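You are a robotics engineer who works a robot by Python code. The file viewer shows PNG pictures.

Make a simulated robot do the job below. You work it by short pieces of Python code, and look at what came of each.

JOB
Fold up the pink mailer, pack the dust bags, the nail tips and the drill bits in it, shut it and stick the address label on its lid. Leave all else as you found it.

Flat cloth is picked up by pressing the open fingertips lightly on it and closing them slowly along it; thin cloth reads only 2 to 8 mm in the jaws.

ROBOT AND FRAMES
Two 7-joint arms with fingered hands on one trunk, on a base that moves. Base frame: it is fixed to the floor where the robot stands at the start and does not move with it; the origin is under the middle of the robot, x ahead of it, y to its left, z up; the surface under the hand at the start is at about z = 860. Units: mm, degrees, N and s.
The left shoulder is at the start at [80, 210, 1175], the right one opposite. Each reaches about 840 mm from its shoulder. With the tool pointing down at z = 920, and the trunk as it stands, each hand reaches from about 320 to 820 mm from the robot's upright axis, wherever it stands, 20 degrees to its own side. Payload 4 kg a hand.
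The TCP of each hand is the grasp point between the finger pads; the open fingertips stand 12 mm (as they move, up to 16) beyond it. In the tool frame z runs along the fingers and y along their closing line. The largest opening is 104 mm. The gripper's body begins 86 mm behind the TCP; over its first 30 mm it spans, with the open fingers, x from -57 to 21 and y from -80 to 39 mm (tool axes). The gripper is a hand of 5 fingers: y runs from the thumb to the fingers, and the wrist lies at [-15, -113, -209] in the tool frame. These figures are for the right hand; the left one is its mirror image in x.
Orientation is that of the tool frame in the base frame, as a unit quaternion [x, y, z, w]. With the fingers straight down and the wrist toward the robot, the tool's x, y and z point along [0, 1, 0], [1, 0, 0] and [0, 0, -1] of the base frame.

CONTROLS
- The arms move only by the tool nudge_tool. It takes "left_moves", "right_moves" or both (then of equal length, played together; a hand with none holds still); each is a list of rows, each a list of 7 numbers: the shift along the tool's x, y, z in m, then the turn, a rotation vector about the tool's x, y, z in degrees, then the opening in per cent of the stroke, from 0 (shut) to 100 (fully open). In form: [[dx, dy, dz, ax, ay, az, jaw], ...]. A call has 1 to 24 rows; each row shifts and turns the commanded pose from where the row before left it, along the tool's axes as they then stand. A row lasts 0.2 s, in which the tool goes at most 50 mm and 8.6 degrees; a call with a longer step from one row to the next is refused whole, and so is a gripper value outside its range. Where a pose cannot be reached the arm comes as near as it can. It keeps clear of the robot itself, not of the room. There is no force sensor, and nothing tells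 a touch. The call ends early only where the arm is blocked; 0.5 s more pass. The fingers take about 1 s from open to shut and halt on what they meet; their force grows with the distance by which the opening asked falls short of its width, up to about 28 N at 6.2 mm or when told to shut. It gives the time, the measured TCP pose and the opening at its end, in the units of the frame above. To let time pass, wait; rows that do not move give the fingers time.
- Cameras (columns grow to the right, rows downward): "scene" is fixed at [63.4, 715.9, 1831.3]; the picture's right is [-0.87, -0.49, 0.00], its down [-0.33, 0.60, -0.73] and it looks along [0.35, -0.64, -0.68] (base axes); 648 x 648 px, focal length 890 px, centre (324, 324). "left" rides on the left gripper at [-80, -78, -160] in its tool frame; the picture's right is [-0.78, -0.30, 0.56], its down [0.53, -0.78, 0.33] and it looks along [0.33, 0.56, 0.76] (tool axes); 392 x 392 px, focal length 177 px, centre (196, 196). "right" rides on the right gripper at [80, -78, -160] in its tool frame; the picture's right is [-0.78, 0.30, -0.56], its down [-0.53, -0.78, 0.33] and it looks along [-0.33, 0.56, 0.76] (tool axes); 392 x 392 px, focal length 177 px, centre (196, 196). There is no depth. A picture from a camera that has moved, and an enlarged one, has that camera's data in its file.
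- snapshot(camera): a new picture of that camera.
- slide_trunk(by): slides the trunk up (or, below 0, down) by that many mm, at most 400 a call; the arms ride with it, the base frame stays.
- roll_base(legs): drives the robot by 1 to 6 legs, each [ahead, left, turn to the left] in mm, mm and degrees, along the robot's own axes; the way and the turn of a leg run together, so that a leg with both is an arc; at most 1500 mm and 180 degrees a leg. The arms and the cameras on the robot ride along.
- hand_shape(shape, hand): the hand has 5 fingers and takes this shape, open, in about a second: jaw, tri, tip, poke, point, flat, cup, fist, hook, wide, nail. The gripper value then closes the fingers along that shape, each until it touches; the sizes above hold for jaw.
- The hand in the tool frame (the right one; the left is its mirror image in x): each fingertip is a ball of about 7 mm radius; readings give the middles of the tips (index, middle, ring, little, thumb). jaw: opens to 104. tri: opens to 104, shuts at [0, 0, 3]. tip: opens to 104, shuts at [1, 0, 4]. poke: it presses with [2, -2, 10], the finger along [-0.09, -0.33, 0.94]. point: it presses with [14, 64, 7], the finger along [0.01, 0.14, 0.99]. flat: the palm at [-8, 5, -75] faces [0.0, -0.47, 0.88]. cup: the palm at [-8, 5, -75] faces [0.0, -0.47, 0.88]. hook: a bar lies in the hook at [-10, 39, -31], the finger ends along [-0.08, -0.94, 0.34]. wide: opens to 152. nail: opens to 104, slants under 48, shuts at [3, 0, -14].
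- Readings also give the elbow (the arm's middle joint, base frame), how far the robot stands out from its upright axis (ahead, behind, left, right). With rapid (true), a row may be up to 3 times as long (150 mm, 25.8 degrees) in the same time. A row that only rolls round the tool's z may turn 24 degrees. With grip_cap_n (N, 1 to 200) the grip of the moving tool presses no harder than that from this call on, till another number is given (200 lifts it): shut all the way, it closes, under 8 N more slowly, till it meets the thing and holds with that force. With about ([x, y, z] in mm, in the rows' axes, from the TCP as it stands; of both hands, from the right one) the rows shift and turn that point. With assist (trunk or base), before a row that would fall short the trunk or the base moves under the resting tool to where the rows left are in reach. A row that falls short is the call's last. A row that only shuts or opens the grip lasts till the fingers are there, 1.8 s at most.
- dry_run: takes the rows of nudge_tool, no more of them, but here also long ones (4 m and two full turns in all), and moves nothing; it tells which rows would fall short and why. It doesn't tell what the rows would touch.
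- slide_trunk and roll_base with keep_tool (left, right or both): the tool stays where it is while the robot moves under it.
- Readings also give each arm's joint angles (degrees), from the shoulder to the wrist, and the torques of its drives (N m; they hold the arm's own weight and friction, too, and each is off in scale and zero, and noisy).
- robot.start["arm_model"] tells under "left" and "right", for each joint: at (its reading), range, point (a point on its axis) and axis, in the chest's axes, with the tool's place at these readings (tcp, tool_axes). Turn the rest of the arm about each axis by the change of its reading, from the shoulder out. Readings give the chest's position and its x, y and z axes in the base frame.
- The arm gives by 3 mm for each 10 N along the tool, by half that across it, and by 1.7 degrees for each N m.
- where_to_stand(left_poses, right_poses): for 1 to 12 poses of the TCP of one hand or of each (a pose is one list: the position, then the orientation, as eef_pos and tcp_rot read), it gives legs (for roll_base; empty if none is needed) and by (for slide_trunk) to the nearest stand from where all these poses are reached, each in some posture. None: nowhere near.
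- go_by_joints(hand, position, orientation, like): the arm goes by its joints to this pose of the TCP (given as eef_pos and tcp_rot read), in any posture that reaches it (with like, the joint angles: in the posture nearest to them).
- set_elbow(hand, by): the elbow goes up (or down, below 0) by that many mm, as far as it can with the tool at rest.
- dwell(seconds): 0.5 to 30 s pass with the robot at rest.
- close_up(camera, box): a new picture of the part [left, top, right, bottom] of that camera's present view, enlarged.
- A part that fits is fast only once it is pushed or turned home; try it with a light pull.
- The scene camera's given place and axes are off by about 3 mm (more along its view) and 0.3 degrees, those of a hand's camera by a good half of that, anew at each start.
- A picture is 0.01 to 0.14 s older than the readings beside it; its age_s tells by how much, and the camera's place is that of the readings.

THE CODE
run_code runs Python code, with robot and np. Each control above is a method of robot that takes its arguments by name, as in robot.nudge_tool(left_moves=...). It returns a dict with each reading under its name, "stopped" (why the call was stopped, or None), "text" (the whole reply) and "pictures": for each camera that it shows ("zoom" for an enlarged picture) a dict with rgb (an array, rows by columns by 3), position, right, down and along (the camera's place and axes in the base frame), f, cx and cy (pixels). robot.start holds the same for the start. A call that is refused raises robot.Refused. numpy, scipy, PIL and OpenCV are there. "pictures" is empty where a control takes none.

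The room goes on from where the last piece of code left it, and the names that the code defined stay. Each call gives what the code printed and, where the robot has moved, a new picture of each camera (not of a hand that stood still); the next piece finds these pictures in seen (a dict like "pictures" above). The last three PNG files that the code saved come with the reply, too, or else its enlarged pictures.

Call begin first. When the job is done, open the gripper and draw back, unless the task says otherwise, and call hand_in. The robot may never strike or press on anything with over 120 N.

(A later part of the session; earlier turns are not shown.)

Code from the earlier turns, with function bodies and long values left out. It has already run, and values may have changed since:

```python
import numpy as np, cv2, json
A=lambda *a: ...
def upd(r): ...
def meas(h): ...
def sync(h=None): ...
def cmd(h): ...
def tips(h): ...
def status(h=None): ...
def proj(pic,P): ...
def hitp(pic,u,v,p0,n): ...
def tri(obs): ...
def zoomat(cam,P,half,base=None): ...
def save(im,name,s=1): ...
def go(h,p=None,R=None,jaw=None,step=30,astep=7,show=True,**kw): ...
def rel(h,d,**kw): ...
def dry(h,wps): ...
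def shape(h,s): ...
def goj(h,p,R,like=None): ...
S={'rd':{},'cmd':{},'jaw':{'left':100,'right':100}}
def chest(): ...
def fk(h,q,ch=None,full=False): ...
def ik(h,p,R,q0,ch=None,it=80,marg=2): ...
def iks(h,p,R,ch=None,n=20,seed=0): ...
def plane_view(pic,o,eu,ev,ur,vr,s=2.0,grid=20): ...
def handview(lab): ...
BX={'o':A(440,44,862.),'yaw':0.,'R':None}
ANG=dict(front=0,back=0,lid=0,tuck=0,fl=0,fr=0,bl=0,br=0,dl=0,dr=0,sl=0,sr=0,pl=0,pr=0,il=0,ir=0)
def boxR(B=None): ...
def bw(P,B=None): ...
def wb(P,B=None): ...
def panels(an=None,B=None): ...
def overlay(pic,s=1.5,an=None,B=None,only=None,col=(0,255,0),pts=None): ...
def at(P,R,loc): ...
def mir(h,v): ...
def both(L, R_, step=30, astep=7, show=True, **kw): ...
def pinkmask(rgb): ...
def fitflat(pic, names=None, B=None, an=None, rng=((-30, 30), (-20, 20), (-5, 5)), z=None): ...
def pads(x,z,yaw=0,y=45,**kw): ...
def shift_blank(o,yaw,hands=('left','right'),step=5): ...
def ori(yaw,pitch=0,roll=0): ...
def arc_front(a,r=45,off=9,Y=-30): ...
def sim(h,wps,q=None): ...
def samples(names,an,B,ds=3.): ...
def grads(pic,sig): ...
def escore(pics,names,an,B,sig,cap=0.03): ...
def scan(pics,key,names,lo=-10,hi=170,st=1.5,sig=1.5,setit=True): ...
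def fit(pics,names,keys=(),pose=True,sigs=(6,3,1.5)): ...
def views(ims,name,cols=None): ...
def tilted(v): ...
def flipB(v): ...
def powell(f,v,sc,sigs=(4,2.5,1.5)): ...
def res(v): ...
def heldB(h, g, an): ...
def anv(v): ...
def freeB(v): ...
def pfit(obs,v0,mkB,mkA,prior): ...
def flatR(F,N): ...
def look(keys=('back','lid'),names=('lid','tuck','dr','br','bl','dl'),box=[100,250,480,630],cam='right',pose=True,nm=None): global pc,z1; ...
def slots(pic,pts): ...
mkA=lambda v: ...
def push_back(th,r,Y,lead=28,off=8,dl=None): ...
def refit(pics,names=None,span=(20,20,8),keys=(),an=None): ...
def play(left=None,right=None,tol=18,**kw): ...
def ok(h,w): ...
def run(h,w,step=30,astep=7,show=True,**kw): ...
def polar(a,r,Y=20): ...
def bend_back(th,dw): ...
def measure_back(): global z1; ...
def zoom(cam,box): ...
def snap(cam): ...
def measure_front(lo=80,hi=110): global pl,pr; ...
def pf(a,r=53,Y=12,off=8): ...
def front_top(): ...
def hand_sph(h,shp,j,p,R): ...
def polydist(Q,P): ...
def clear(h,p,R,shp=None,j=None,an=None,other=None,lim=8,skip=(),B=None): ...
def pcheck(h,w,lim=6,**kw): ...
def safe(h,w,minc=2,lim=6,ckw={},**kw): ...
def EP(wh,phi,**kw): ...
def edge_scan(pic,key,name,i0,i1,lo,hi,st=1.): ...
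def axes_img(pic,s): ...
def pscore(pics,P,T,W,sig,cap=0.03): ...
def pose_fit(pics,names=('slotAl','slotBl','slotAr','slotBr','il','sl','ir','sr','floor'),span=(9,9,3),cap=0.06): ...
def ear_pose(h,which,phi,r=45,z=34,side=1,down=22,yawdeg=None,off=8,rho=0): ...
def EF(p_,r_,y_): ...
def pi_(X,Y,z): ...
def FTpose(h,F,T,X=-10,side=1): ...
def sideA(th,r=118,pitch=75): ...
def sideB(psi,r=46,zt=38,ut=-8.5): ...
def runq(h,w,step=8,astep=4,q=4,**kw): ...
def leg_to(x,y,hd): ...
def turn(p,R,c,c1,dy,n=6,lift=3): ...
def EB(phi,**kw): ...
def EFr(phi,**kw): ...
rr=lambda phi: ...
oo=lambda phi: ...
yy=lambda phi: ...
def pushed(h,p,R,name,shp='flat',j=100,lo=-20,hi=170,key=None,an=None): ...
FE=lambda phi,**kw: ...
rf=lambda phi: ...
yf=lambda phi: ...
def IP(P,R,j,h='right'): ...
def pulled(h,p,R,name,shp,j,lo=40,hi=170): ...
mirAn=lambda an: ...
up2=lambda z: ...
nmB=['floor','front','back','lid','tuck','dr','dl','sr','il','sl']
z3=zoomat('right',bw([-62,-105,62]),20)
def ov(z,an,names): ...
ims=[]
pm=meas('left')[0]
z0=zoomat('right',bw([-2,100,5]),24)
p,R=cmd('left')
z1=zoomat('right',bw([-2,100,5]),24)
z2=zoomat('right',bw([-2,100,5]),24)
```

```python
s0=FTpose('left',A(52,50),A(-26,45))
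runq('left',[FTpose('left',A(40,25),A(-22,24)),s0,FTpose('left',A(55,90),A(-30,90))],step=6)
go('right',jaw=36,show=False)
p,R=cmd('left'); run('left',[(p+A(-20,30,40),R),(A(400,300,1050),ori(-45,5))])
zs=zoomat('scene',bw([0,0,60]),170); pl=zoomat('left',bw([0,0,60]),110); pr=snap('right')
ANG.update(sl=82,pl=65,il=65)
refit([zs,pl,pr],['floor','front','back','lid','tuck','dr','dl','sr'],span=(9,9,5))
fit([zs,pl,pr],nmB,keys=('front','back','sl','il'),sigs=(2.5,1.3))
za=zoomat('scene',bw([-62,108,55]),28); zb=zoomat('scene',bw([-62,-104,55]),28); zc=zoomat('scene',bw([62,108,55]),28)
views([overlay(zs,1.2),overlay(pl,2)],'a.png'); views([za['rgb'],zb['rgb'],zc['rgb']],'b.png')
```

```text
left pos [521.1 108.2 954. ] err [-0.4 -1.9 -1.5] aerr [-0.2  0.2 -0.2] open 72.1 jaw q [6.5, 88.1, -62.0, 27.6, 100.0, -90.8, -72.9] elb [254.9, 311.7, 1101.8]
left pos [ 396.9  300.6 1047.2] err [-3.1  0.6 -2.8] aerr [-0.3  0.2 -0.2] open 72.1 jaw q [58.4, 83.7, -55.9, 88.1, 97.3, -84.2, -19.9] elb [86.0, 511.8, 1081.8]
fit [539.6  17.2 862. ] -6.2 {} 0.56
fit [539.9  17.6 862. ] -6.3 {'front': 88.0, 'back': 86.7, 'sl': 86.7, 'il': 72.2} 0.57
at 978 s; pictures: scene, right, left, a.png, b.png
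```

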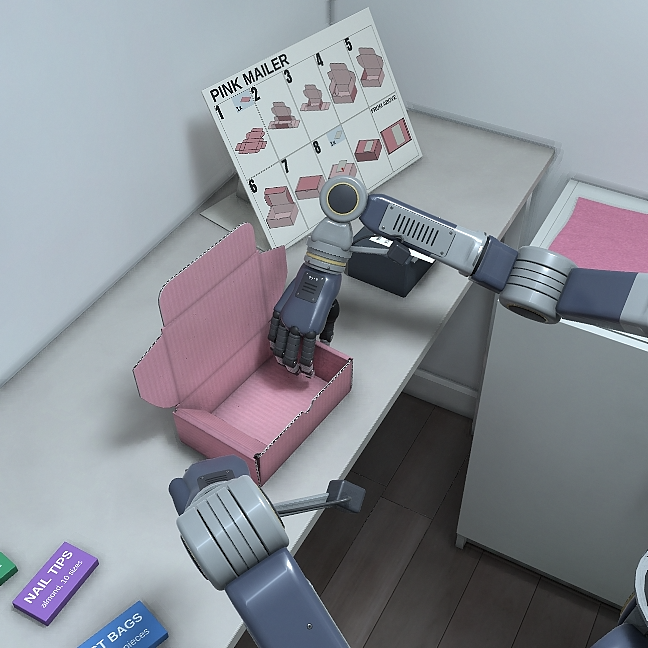

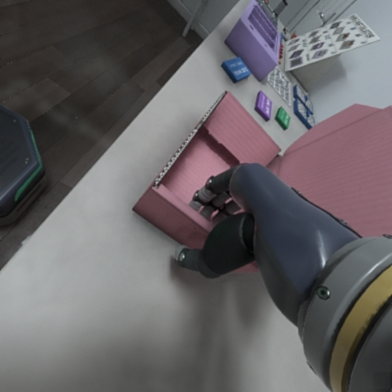

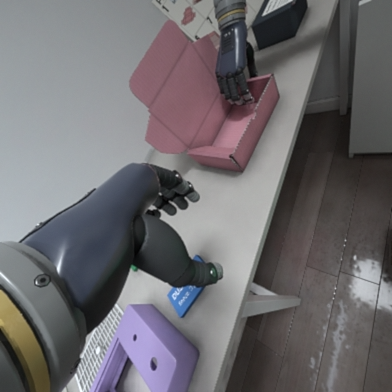

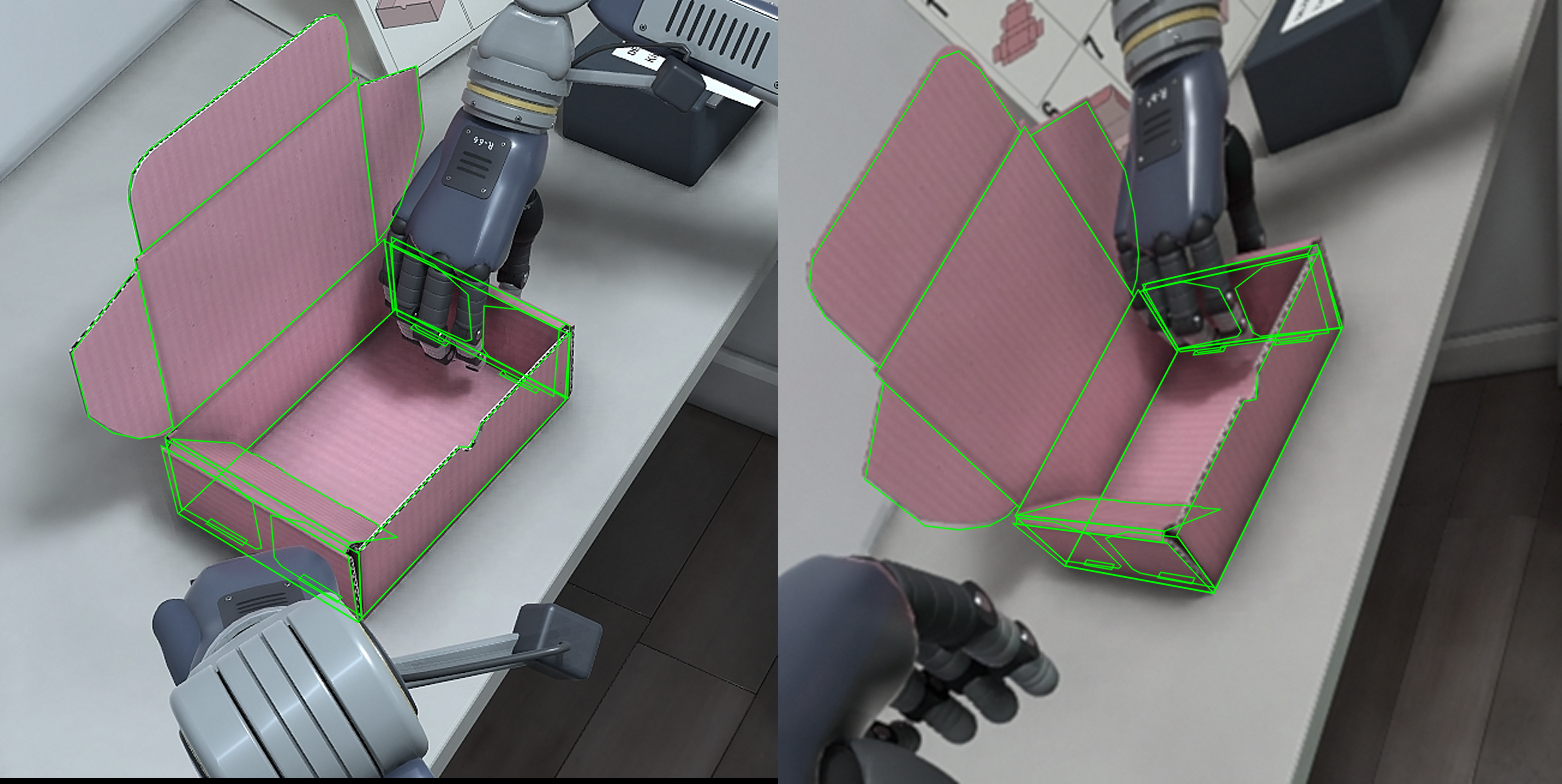

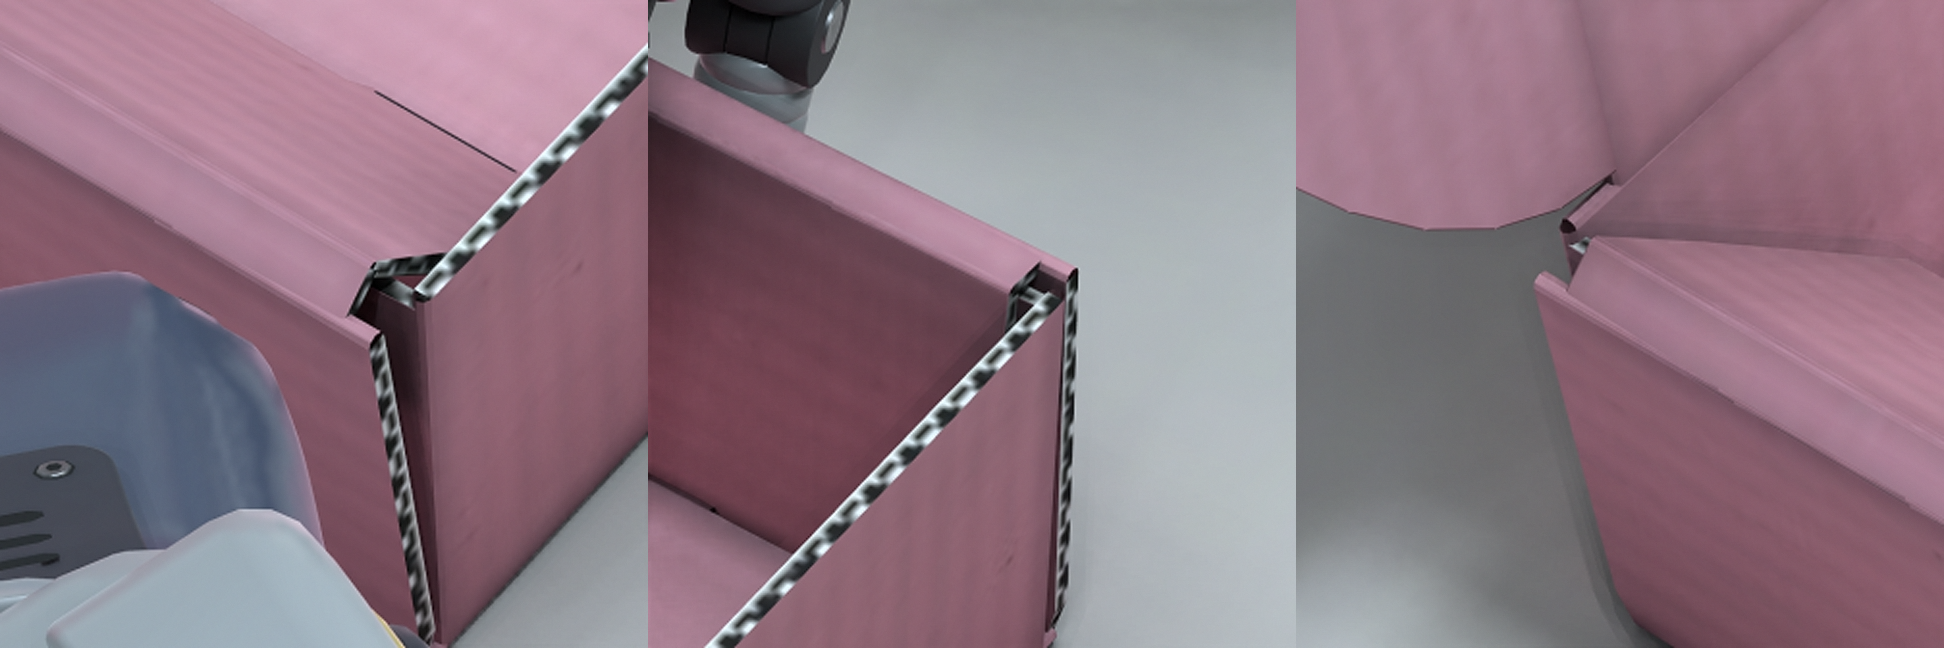

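```python
def endp(z,u,v,X=-66.5): return wb(hitp(z,u,v,bw([X,0,0]),boxR()[:,0]))[1:]
def angs(P):
    P=A(P); d=np.diff(P,axis=0); return np.degrees(np.arctan2(d[:,1],d[:,0])).round(0),np.linalg.norm(d,axis=1).round(1),P.round(1).tolist()
print('L',angs([endp(za,430,640,-70.5),endp(za,377,340,-70.5),endp(za,356,314),endp(za,378,271),endp(za,435,263)]))
print('R',angs([endp(zb,1062-648,610,-70.5),endp(zb,1073-648,275,-70.5),endp(zb,1037-648,270),endp(zb,1015-648,291),endp(zb,1015-648,322)]))
views([cv2.resize(za['rgb'][220:380,310:470],None,fx=4.5,fy=4.5,interpolation=cv2.INTER_CUBIC),cv2.resize(zb['rgb'][220:380,310:470],None,fx=4.5,fy=4.5,interpolation=cv2.INTER_CUBIC)],'a.png')
```

```text
L (array([  86.,  167.,  142., -139.]), array([60.3,  1.3,  5.3, 12.7]), [[105.7, 1.2], [110.4, 61.3], [109.1, 61.6], [105.0, 64.9], [95.4, 56.6]])
R (array([ 90.,   6.,   4., -92.]), array([60.7,  2. ,  4.8,  5.6]), [[-111.9, 2.2], [-112.0, 62.9], [-109.9, 63.1], [-105.1, 63.4], [-105.3, 57.8]])
at 978 s; pictures: a.png
```

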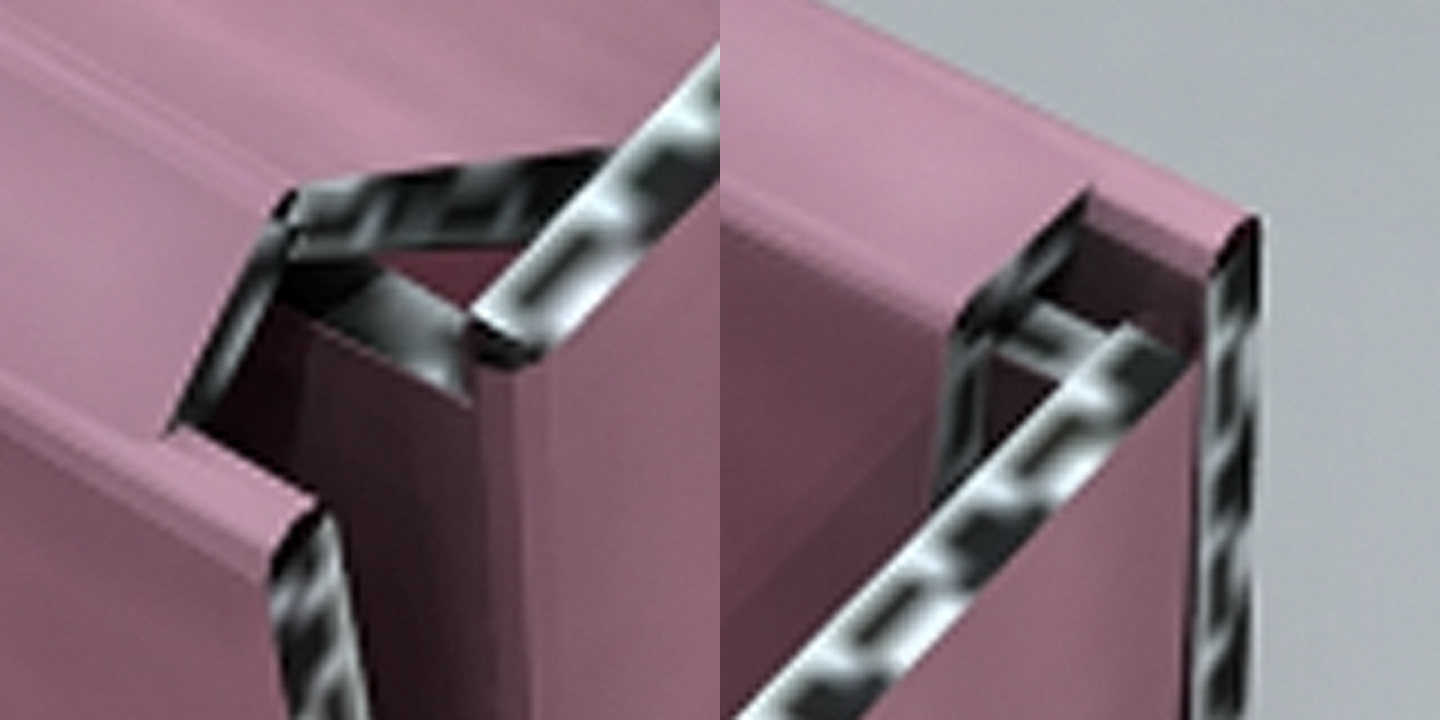

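```python
ANG.update(sl=86,pl=56,il=79)
shape('left','poke')
Rp=ori(BX['yaw']-90,17); PK=A(2,-2,10)
def PP(P,R=Rp,h='left'): return at(bw(P),R,mir(h,PK))
w=[(PP([-15,125,130]),Rp),(PP([-15,105,88]),Rp)]
safe('left',w)
print(S['rd']['left_fingertips'], wb(tips('left')).round(1))
pl=snap('left'); pr=snap('right'); z2=zoomat('left',bw([-50,108,62]),40); zs=zoomat('scene',bw([0,0,60]),170)
views([overlay(pl,2),overlay(z2,2)],'a.png'); save(overlay(pr,2),'b.png')
```

```text
left hand would fall short: row 1, 2 (row 1: joint 4 at its end (1 is at the shoulder); short by 11.0 mm and 3.0 degrees; no clear posture reaches the last pose from here; it does with the base 100.0 mm ahead and 0.0 to the left; it does with the tool turned by [-2.0, -14.0, 4.0] degrees about the base axes; with assist the robot looks for a place from which the rows are in reach)
left fingertips at the last pose, as now bent (base frame): [[535.0, 119.0, 957.0], [549.0, 139.0, 1002.0], [565.0, 142.0, 1006.0], [579.0, 143.0, 1009.0], [528.0, 135.0, 997.0]]
Traceback (most recent call last):
  File "code153", line 6, in <module>
    safe('left',w)
    ~~~~^^^^^^^^^^
  File "code82", line 12, in safe
    return run(h,w,**kw)
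  File "code68", line 17, in run
    for i in [0]: ok(h,[(x[0] if x[0] is not None else cmd(h)[0],x[1]) for x in w])
                  ~~^^^^^^^^^^^^^^^^^^^^^^^^^^^^^^^^^^^^^^^^^^^^^^^^^^^^^^^^^^^^^^^
  File "code68", line 15, in ok
    if not t.startswith('every row'): print(t); raise RuntimeError('dry')
                                                ^^^^^^^^^^^^^^^^^^^^^^^^^
RuntimeError: dry
at 980 s; pictures: scene, left
```

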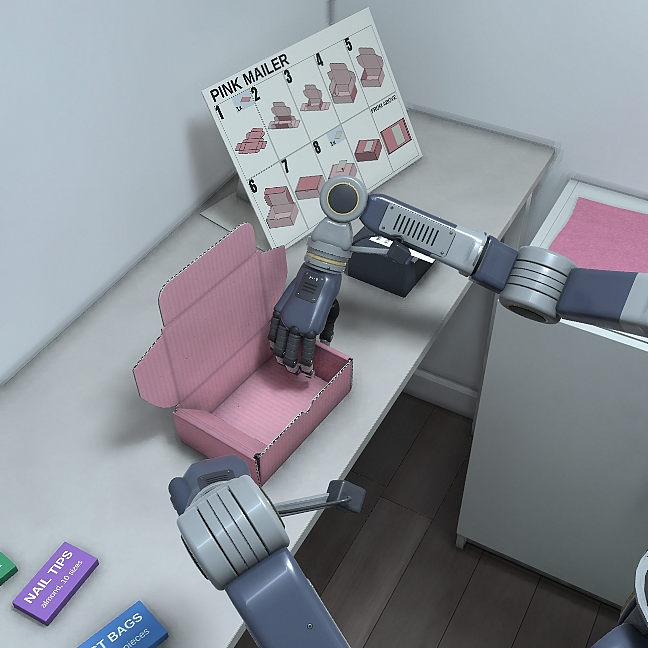

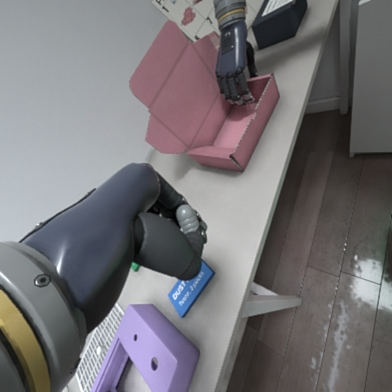

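```python
p,R=cmd('right'); b=wb(p); b[1]=-104
run('right',[(bw(b),R),(bw(b)+A(-15,0,75),R)],step=15)
r=upd(robot.roll_base(legs=[leg_to(-25,20,0)],keep_tool='both')); print(r['stopped'],S['rd']['robot x, y, heading']); sync()
w=[(PP([-15,125,130]),Rp),(PP([-15,105,88]),Rp)]
safe('left',w)
print(S['rd']['left_fingertips'], wb(tips('left')).round(1))
pl=snap('left'); pr=snap('right'); z2=zoomat('left',bw([-50,108,62]),40); zs=zoomat('scene',bw([0,0,60]),170)
views([overlay(pl,2),overlay(z2,2)],'a.png'); save(overlay(pr,2),'b.png')
```

```text
right pos [502.7 -81.3 973.6] err [-2.   3.5  1.6] aerr [-0.1  0.1 -0. ] open 34.6 jaw q [20.6, 76.1, -36.4, 50.6, 76.7, -102.8, -62.2] elb [264.9, -272.9, 1035.1]
None [-22.3, 18.0, 0.6]
left pos [540.7 121.8 961.4] err [ 2.1 -2.6  1.3] aerr [0.2 0.1 0.2] open 0.0 poke q [28.0, 75.7, -55.8, 52.9, 109.8, -92.7, -71.7] elb [298.5, 378.9, 1033.1]
[[-1.3, 1.2, 2.6], [9.1, -3.9, -45.2], [25.2, -6.1, -54.5], [36.6, -9.4, -60.8], [-5.8, -3.1, -40.7]] [[-11.9 101.8  97.3]
 [ -1.5 120.5 141.5]
 [ 14.6 125.4 149.7]
 [ 26.  130.4 154.8]
 [-16.4 118.4 137.5]]
at 987 s; pictures: scene, right, left, a.png, b.png
```

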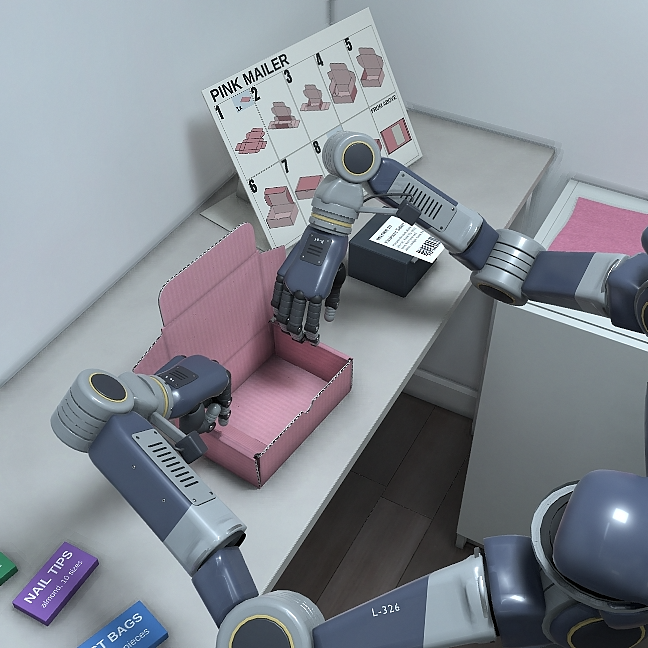

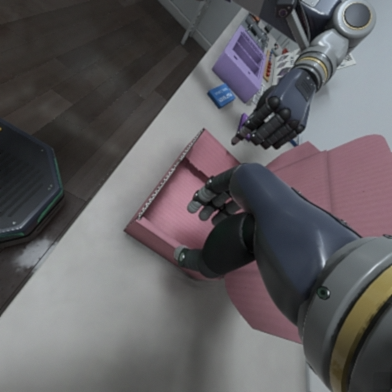

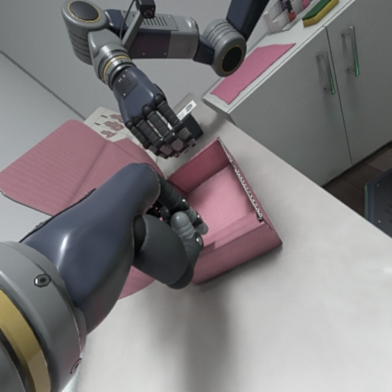

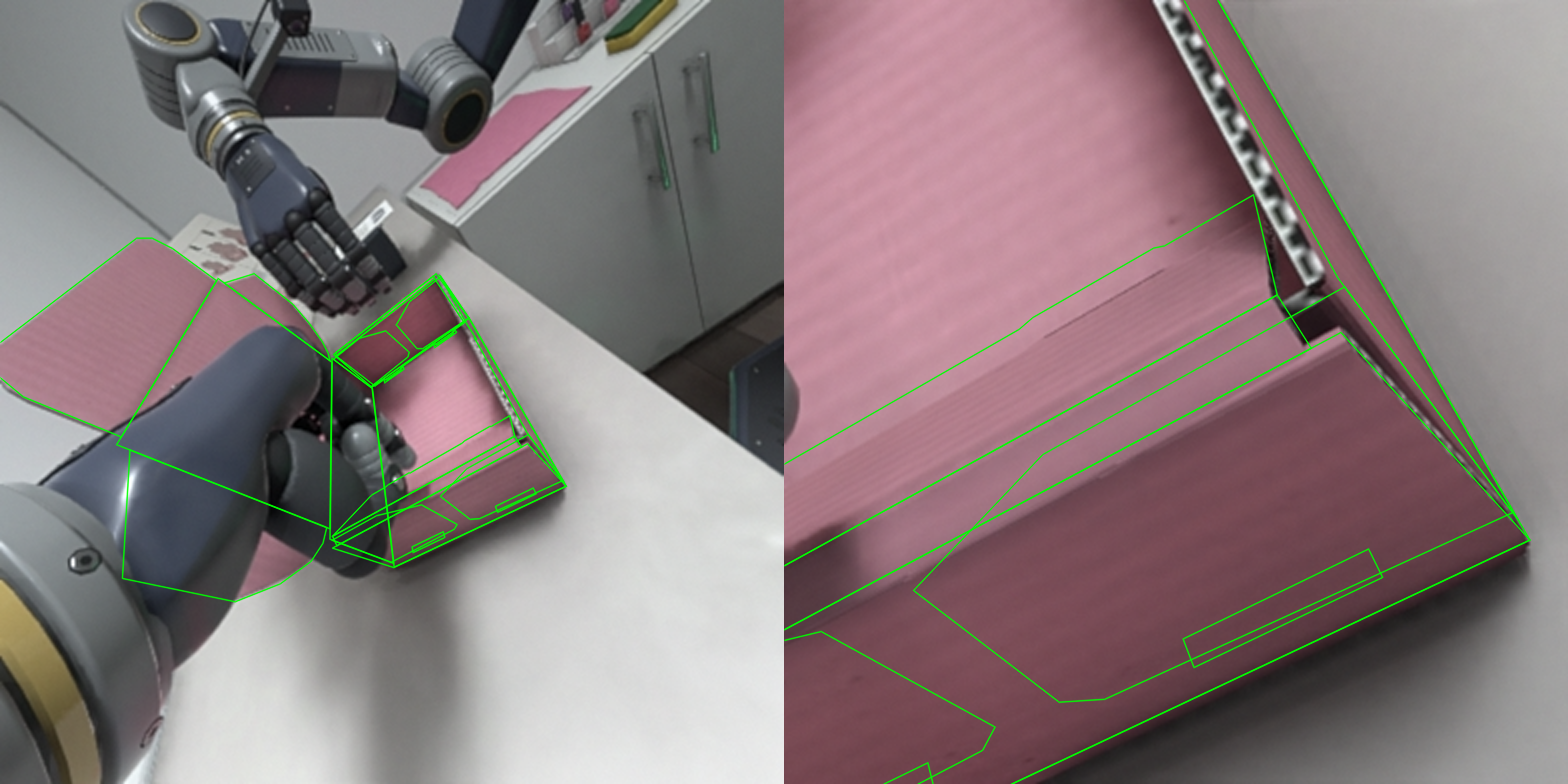

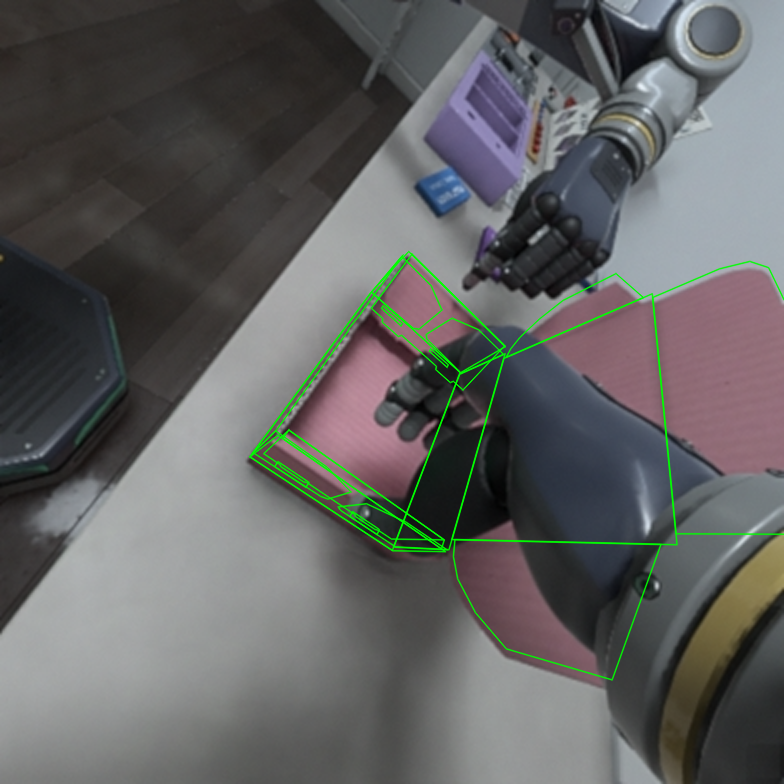

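```python
za=zoomat('scene',bw([-62,108,55]),28)
X,e=tri([(za,378,268),(z2,(1275-784)/2,292/2)]); print(wb(X).round(1),e)
run('left',[(PP([-20,107,76]),Rp)],step=4)
zb=zoomat('scene',bw([-35,106,66]),34); zl=zoomat('left',bw([-35,106,68]),40); zr=zoomat('right',bw([-35,106,68]),25)
tp=tips('left')[0]; print(wb(tp).round(1))
def mark(z,P,s=1):
    im=cv2.resize(z['rgb'],None,fx=s,fy=s,interpolation=cv2.INTER_CUBIC)
    for u in np.atleast_2d(proj(z,P))*s: cv2.drawMarker(im,(int(u[0]),int(u[1])),(0,255,0),cv2.MARKER_CROSS,10,1)
    return im
PM=[tp,X,bw([wb(tp)[0],wb(X)[1],wb(X)[2]])]
views([mark(zb,PM,1.2),mark(zl,PM,2)],'a.png'); save(mark(zr,PM,2),'b.png')
```

```text
[-65.7 103.9  64.4] [0.37934175804225634, 0.3793417580421779]
left pos [535.  124.3 950.4] err [ 1.1 -2.6  2.3] aerr [-0.   0.   0.3] open 0.0 poke q [29.1, 73.9, -56.1, 54.6, 109.0, -92.2, -71.9] elb [294.0, 381.1, 1024.8]
[-17.9 103.6  86.3]
at 988 s; pictures: scene, left, a.png, b.png
```

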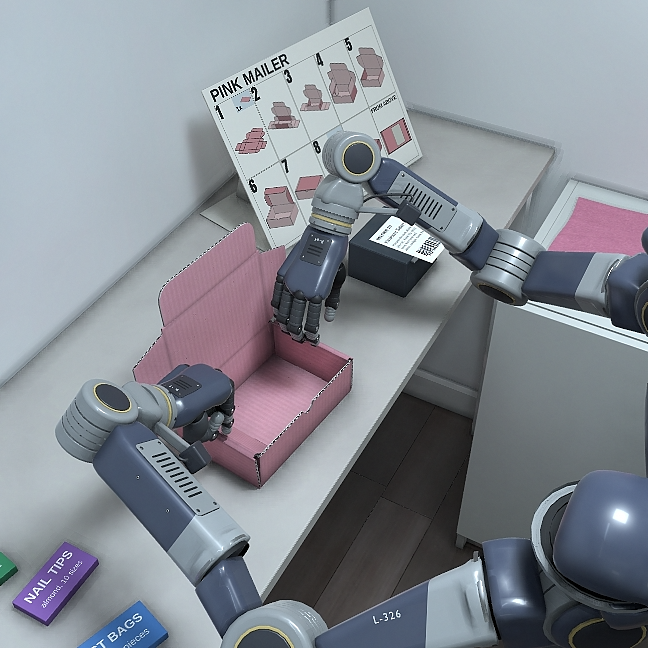

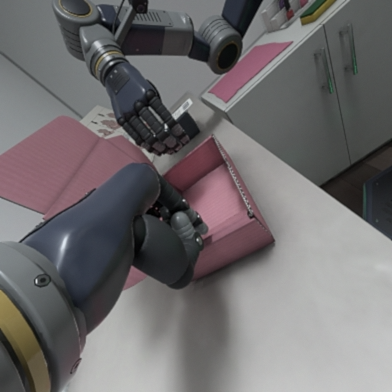

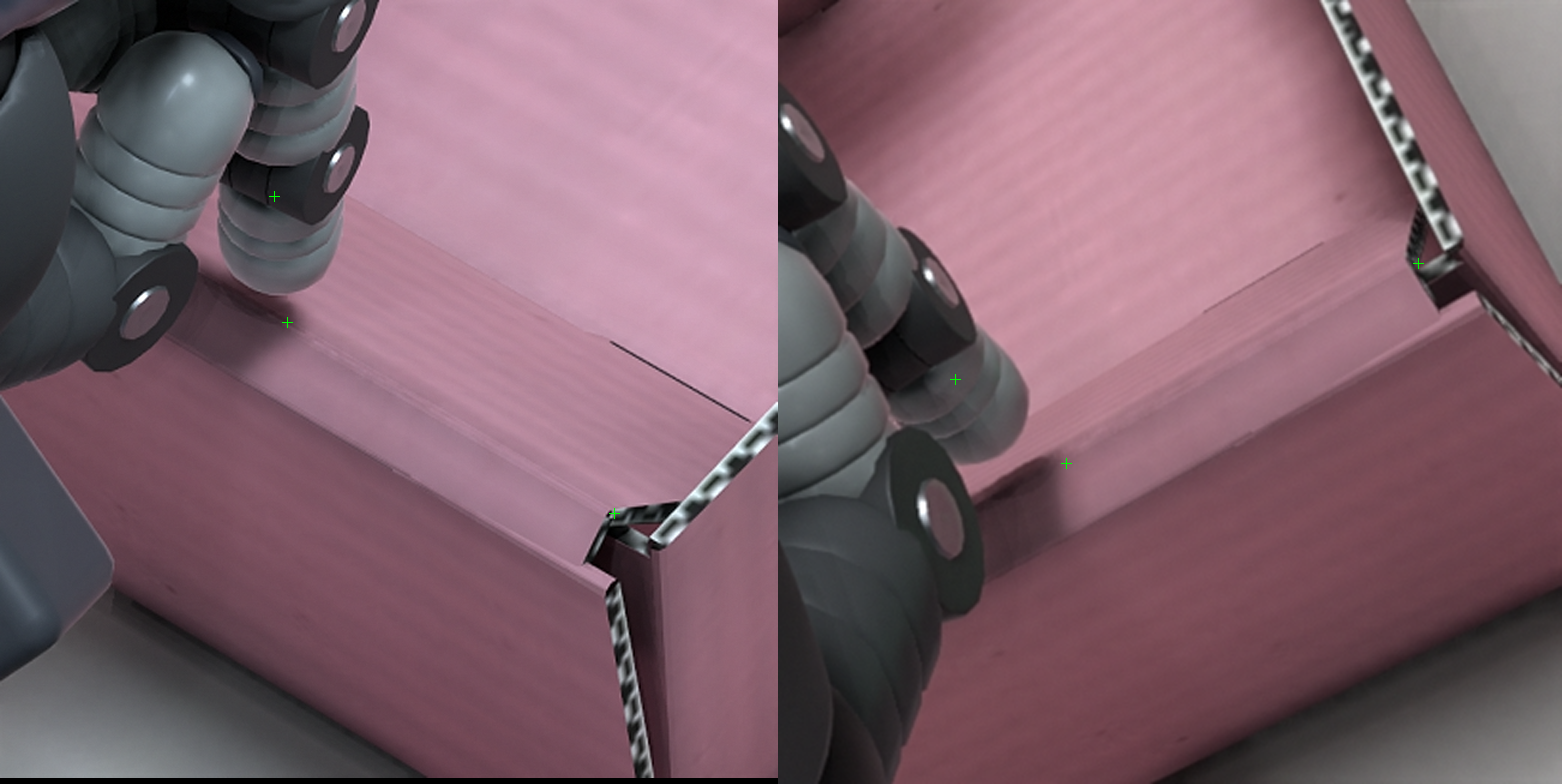

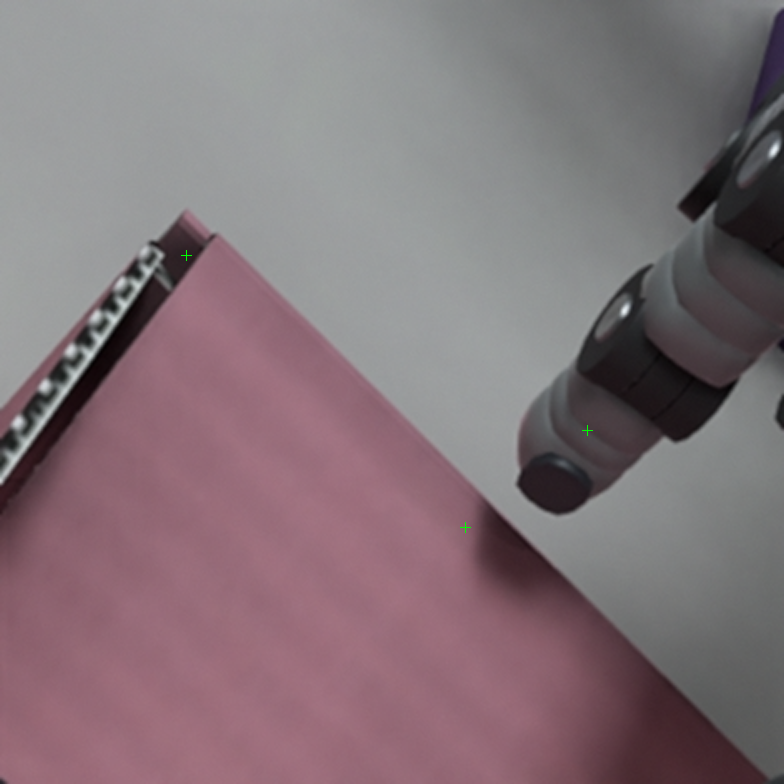

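```python
B1,e=tri([(zb,278/1.2,238/1.2),(zl,(972-778)/2,410/2)]); print(wb(B1).round(1),e)
B2,e=tri([(zb,278/1.2,238/1.2),(zl,(972-778)/2,410/2),(zr,572/2,455/2)]); print(wb(B2).round(1),e)
X2,e=tri([(za,378,268),(z2,(1275-784)/2,292/2),(zr,215/2,238/2)]); print(wb(X2).round(1),e)
dY=wb(X)[1]-wb(B1)[1]; print(dY)
Yp=107+dY
run('left',[(PP([-20,Yp,68]),Rp)],step=3)
ims=[]
for zc_ in (62,56):
    run('left',[(PP([-20,Yp-1,zc_]),Rp)],step=2)
    z=zoomat('scene',bw([-45,106,62]),30); ims.append(z['rgb'])
views(ims,'a.png')
```

```text
[-17.2 104.2  80.4] [1.2447695177322409, 1.2447695177323825]
[-17.2 104.7  81.3] [1.6943363892642314, 0.8016294599702394, 0.8950624095758168]
[-65.9 105.6  67.1] [1.323762672483648, 0.19304603602516224, 1.3998414473671539]
-0.2601045525889134
left pos [535.  125.6 941.8] err [ 1.2 -1.1  1.7] aerr [-0.   0.   0.3] open 0.0 poke q [29.7, 73.6, -57.7, 54.7, 109.9, -91.3, -72.8] elb [293.1, 382.7, 1022.7]
left pos [534.6 122.9 939.1] err [ 0.9 -2.8  5. ] aerr [-0.1 -0.1  0.2] open 0.0 poke q [29.5, 73.1, -57.7, 54.7, 109.7, -91.0, -73.1] elb [292.2, 385.1, 1019.2]
left pos [535.4 122.2 935.4] err [ 1.7 -3.5  7.3] aerr [-0.3 -0.1  0.2] open 0.0 poke q [29.4, 72.8, -57.6, 54.6, 109.5, -90.8, -73.4] elb [290.9, 381.3, 1018.8]
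at 992 s; pictures: scene, left, a.png
```

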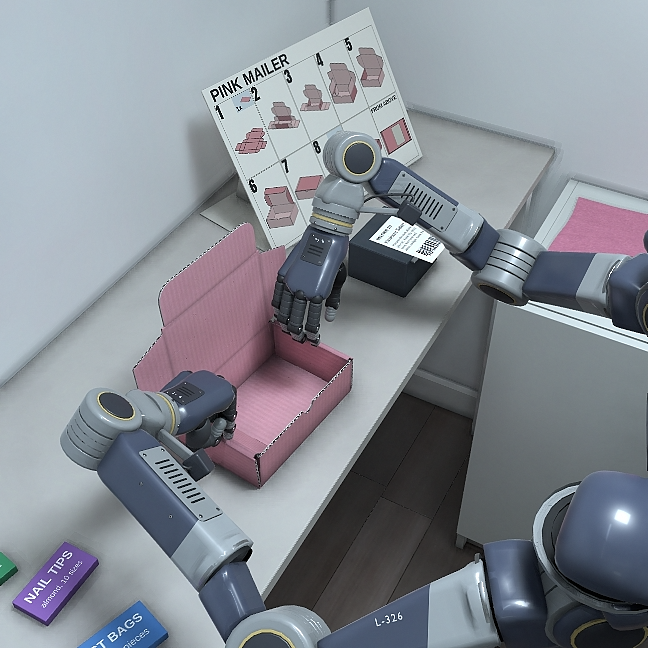

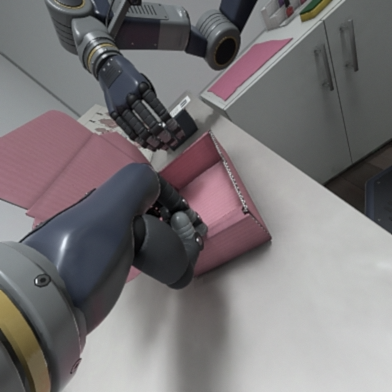

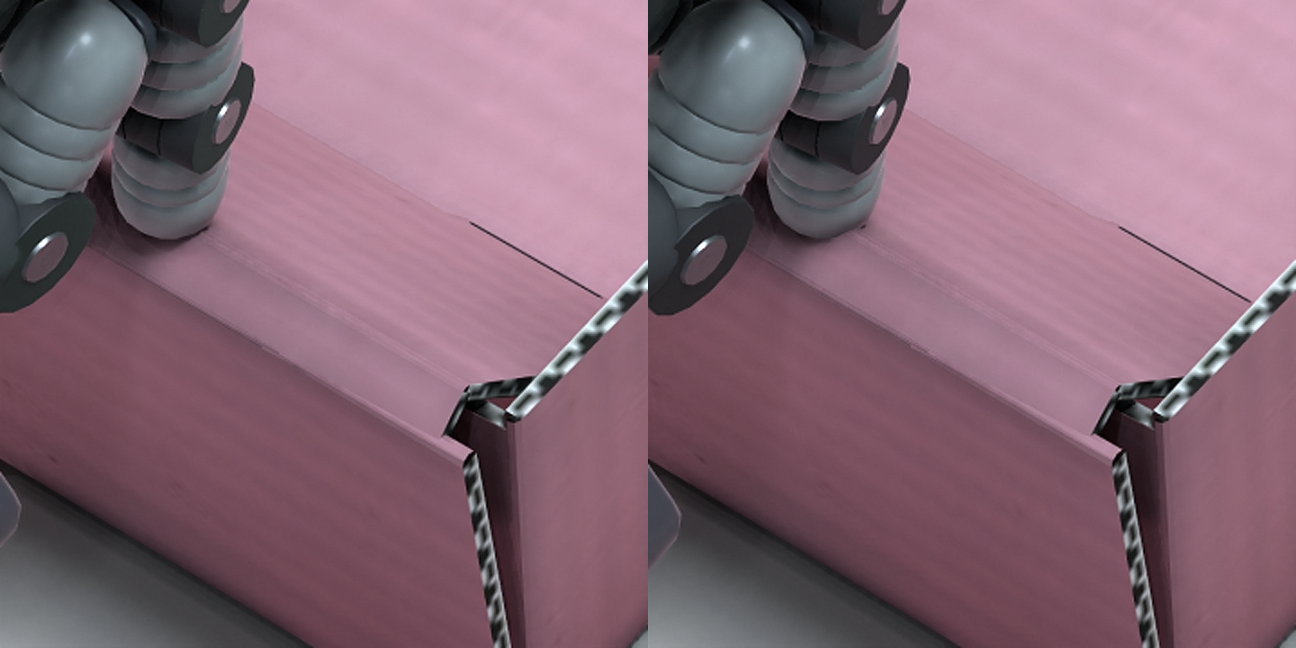

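```python
ims=[]
for zc_ in (50,44):
    run('left',[(PP([-20,Yp-1.5,zc_]),Rp)],step=2); print(S['rd']['left_fingertips'][0],S['rd']['left_joint torques'])
    z=zoomat('scene',bw([-45,106,62]),30); ims.append(z['rgb'])
views(ims,'a.png')
```

```text
left pos [536.1 123.1 922.8] err [ 2.4 -2.1  0.7] aerr [-0.1 -0.   0.1] open 0.0 poke q [29.6, 71.6, -58.0, 54.7, 108.7, -90.4, -74.2] elb [288.0, 383.4, 1017.2]
[-1.5, 0.2, 2.7] [0.67, 13.0, 4.35, 3.12, 0.86, 0.27, 0.14]
left pos [534.2 123.4 919.6] err [ 0.5 -1.8  3.5] aerr [-0.1 -0.   0.1] open 0.0 poke q [29.5, 71.2, -58.1, 54.3, 108.5, -90.3, -74.7] elb [291.2, 381.4, 1010.2]
[-1.5, 0.2, 2.7] [0.35, 12.44, 3.17, 1.73, -0.09, 0.16, -0.08]
at 994 s; pictures: scene, left, a.png
```

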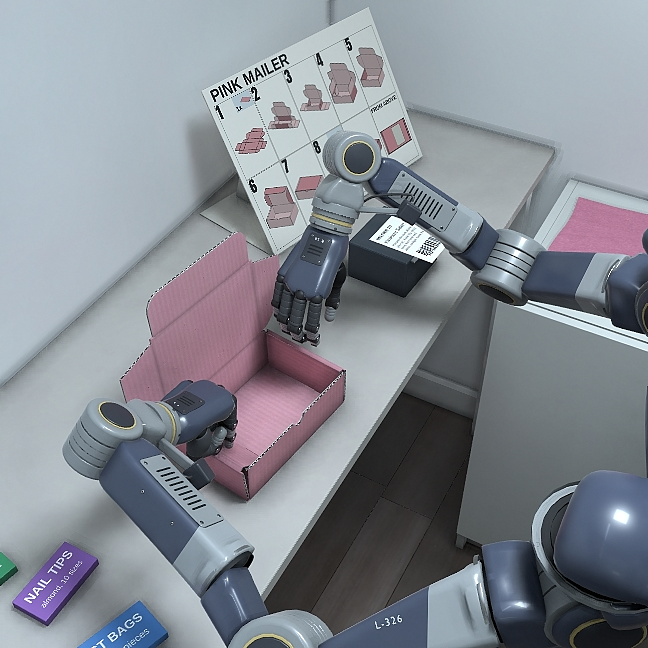

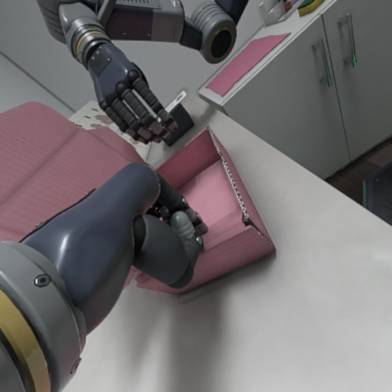

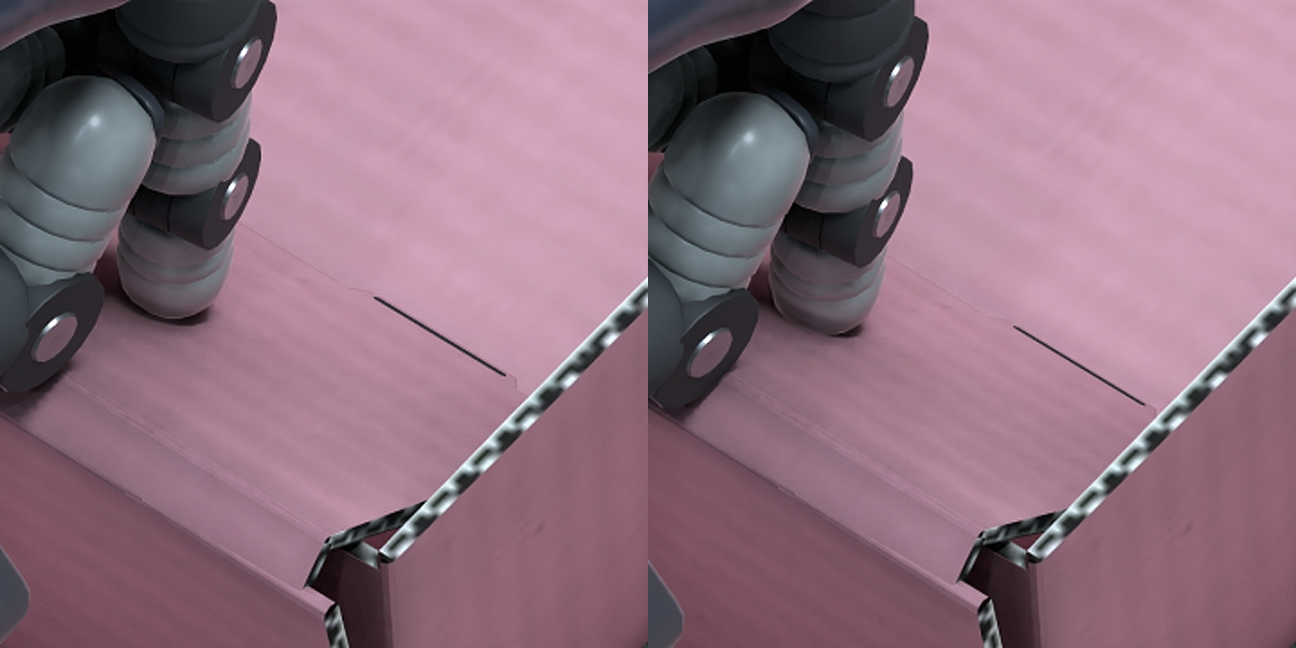

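```python
p,R=cmd('left'); run('left',[(p+A(0,0,30),R),(p+A(-10,20,90),R)],step=10)
shape('left','fist')
p,R=cmd('left'); run('left',[(A(480,200,1010),ori(-90,0))])
zs=zoomat('scene',bw([0,20,60]),170); pl=zoomat('left',bw([0,20,60]),150); pr=snap('right')
BX['o']=BX['o']+A(5,25,0)
refit([zs,pl,pr],['floor','front','back','lid','tuck','dr','dl','sr'],span=(12,12,5))
views([overlay(zs,1.2),overlay(pr,2)],'a.png')
p,R=meas('left'); print(S['rd']['left_fingertips'])
za=zoomat('scene',p+A(0,0,40),50); zb=zoomat('right',p+A(0,0,40),45)
def grid_mark(z,p,R,x,s):
    im=cv2.resize(z['rgb'],None,fx=s,fy=s,interpolation=cv2.INTER_CUBIC)
    for y in range(-20,61,20):
        for zz in range(-60,1,20):
            u=proj(z,p+R@A(x,y,zz))*s; cv2.drawMarker(im,(int(u[0]),int(u[1])),(0,255,0),cv2.MARKER_CROSS,8,1); cv2.putText(im,'%d,%d'%(y,zz),(int(u[0])+3,int(u[1])-3),0,.35,(255,255,0),1)
    return im
views([grid_mark(za,p,R,-10,1.2),grid_mark(zb,p,R,-10,2)],'b.png')
```

```text
left pos [ 525.1  143.7 1008.2] err [ 1.4 -1.5  2.1] aerr [-0.1 -0.   0.1] open 0.0 poke q [31.6, 79.6, -54.5, 56.1, 113.1, -96.1, -67.5] elb [294.8, 397.8, 1055.7]
left pos [ 480.   201.2 1013.2] err [0.  1.2 3.2] aerr [ 0.2 -0.2  0.1] open 0.0 fist q [42.3, 84.7, -58.9, 73.2, 107.4, -98.2, -54.4] elb [263.4, 440.9, 1081.1]
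fit [540.5  43.  862. ] -7.7 {} 0.48
[[-5.4, -5.3, -58.0], [8.9, -7.0, -58.3], [24.3, -9.4, -63.1], [36.9, -9.7, -66.8], [-20.0, 18.6, -19.6]]
at 999 s; pictures: scene, left, a.png, b.png
```

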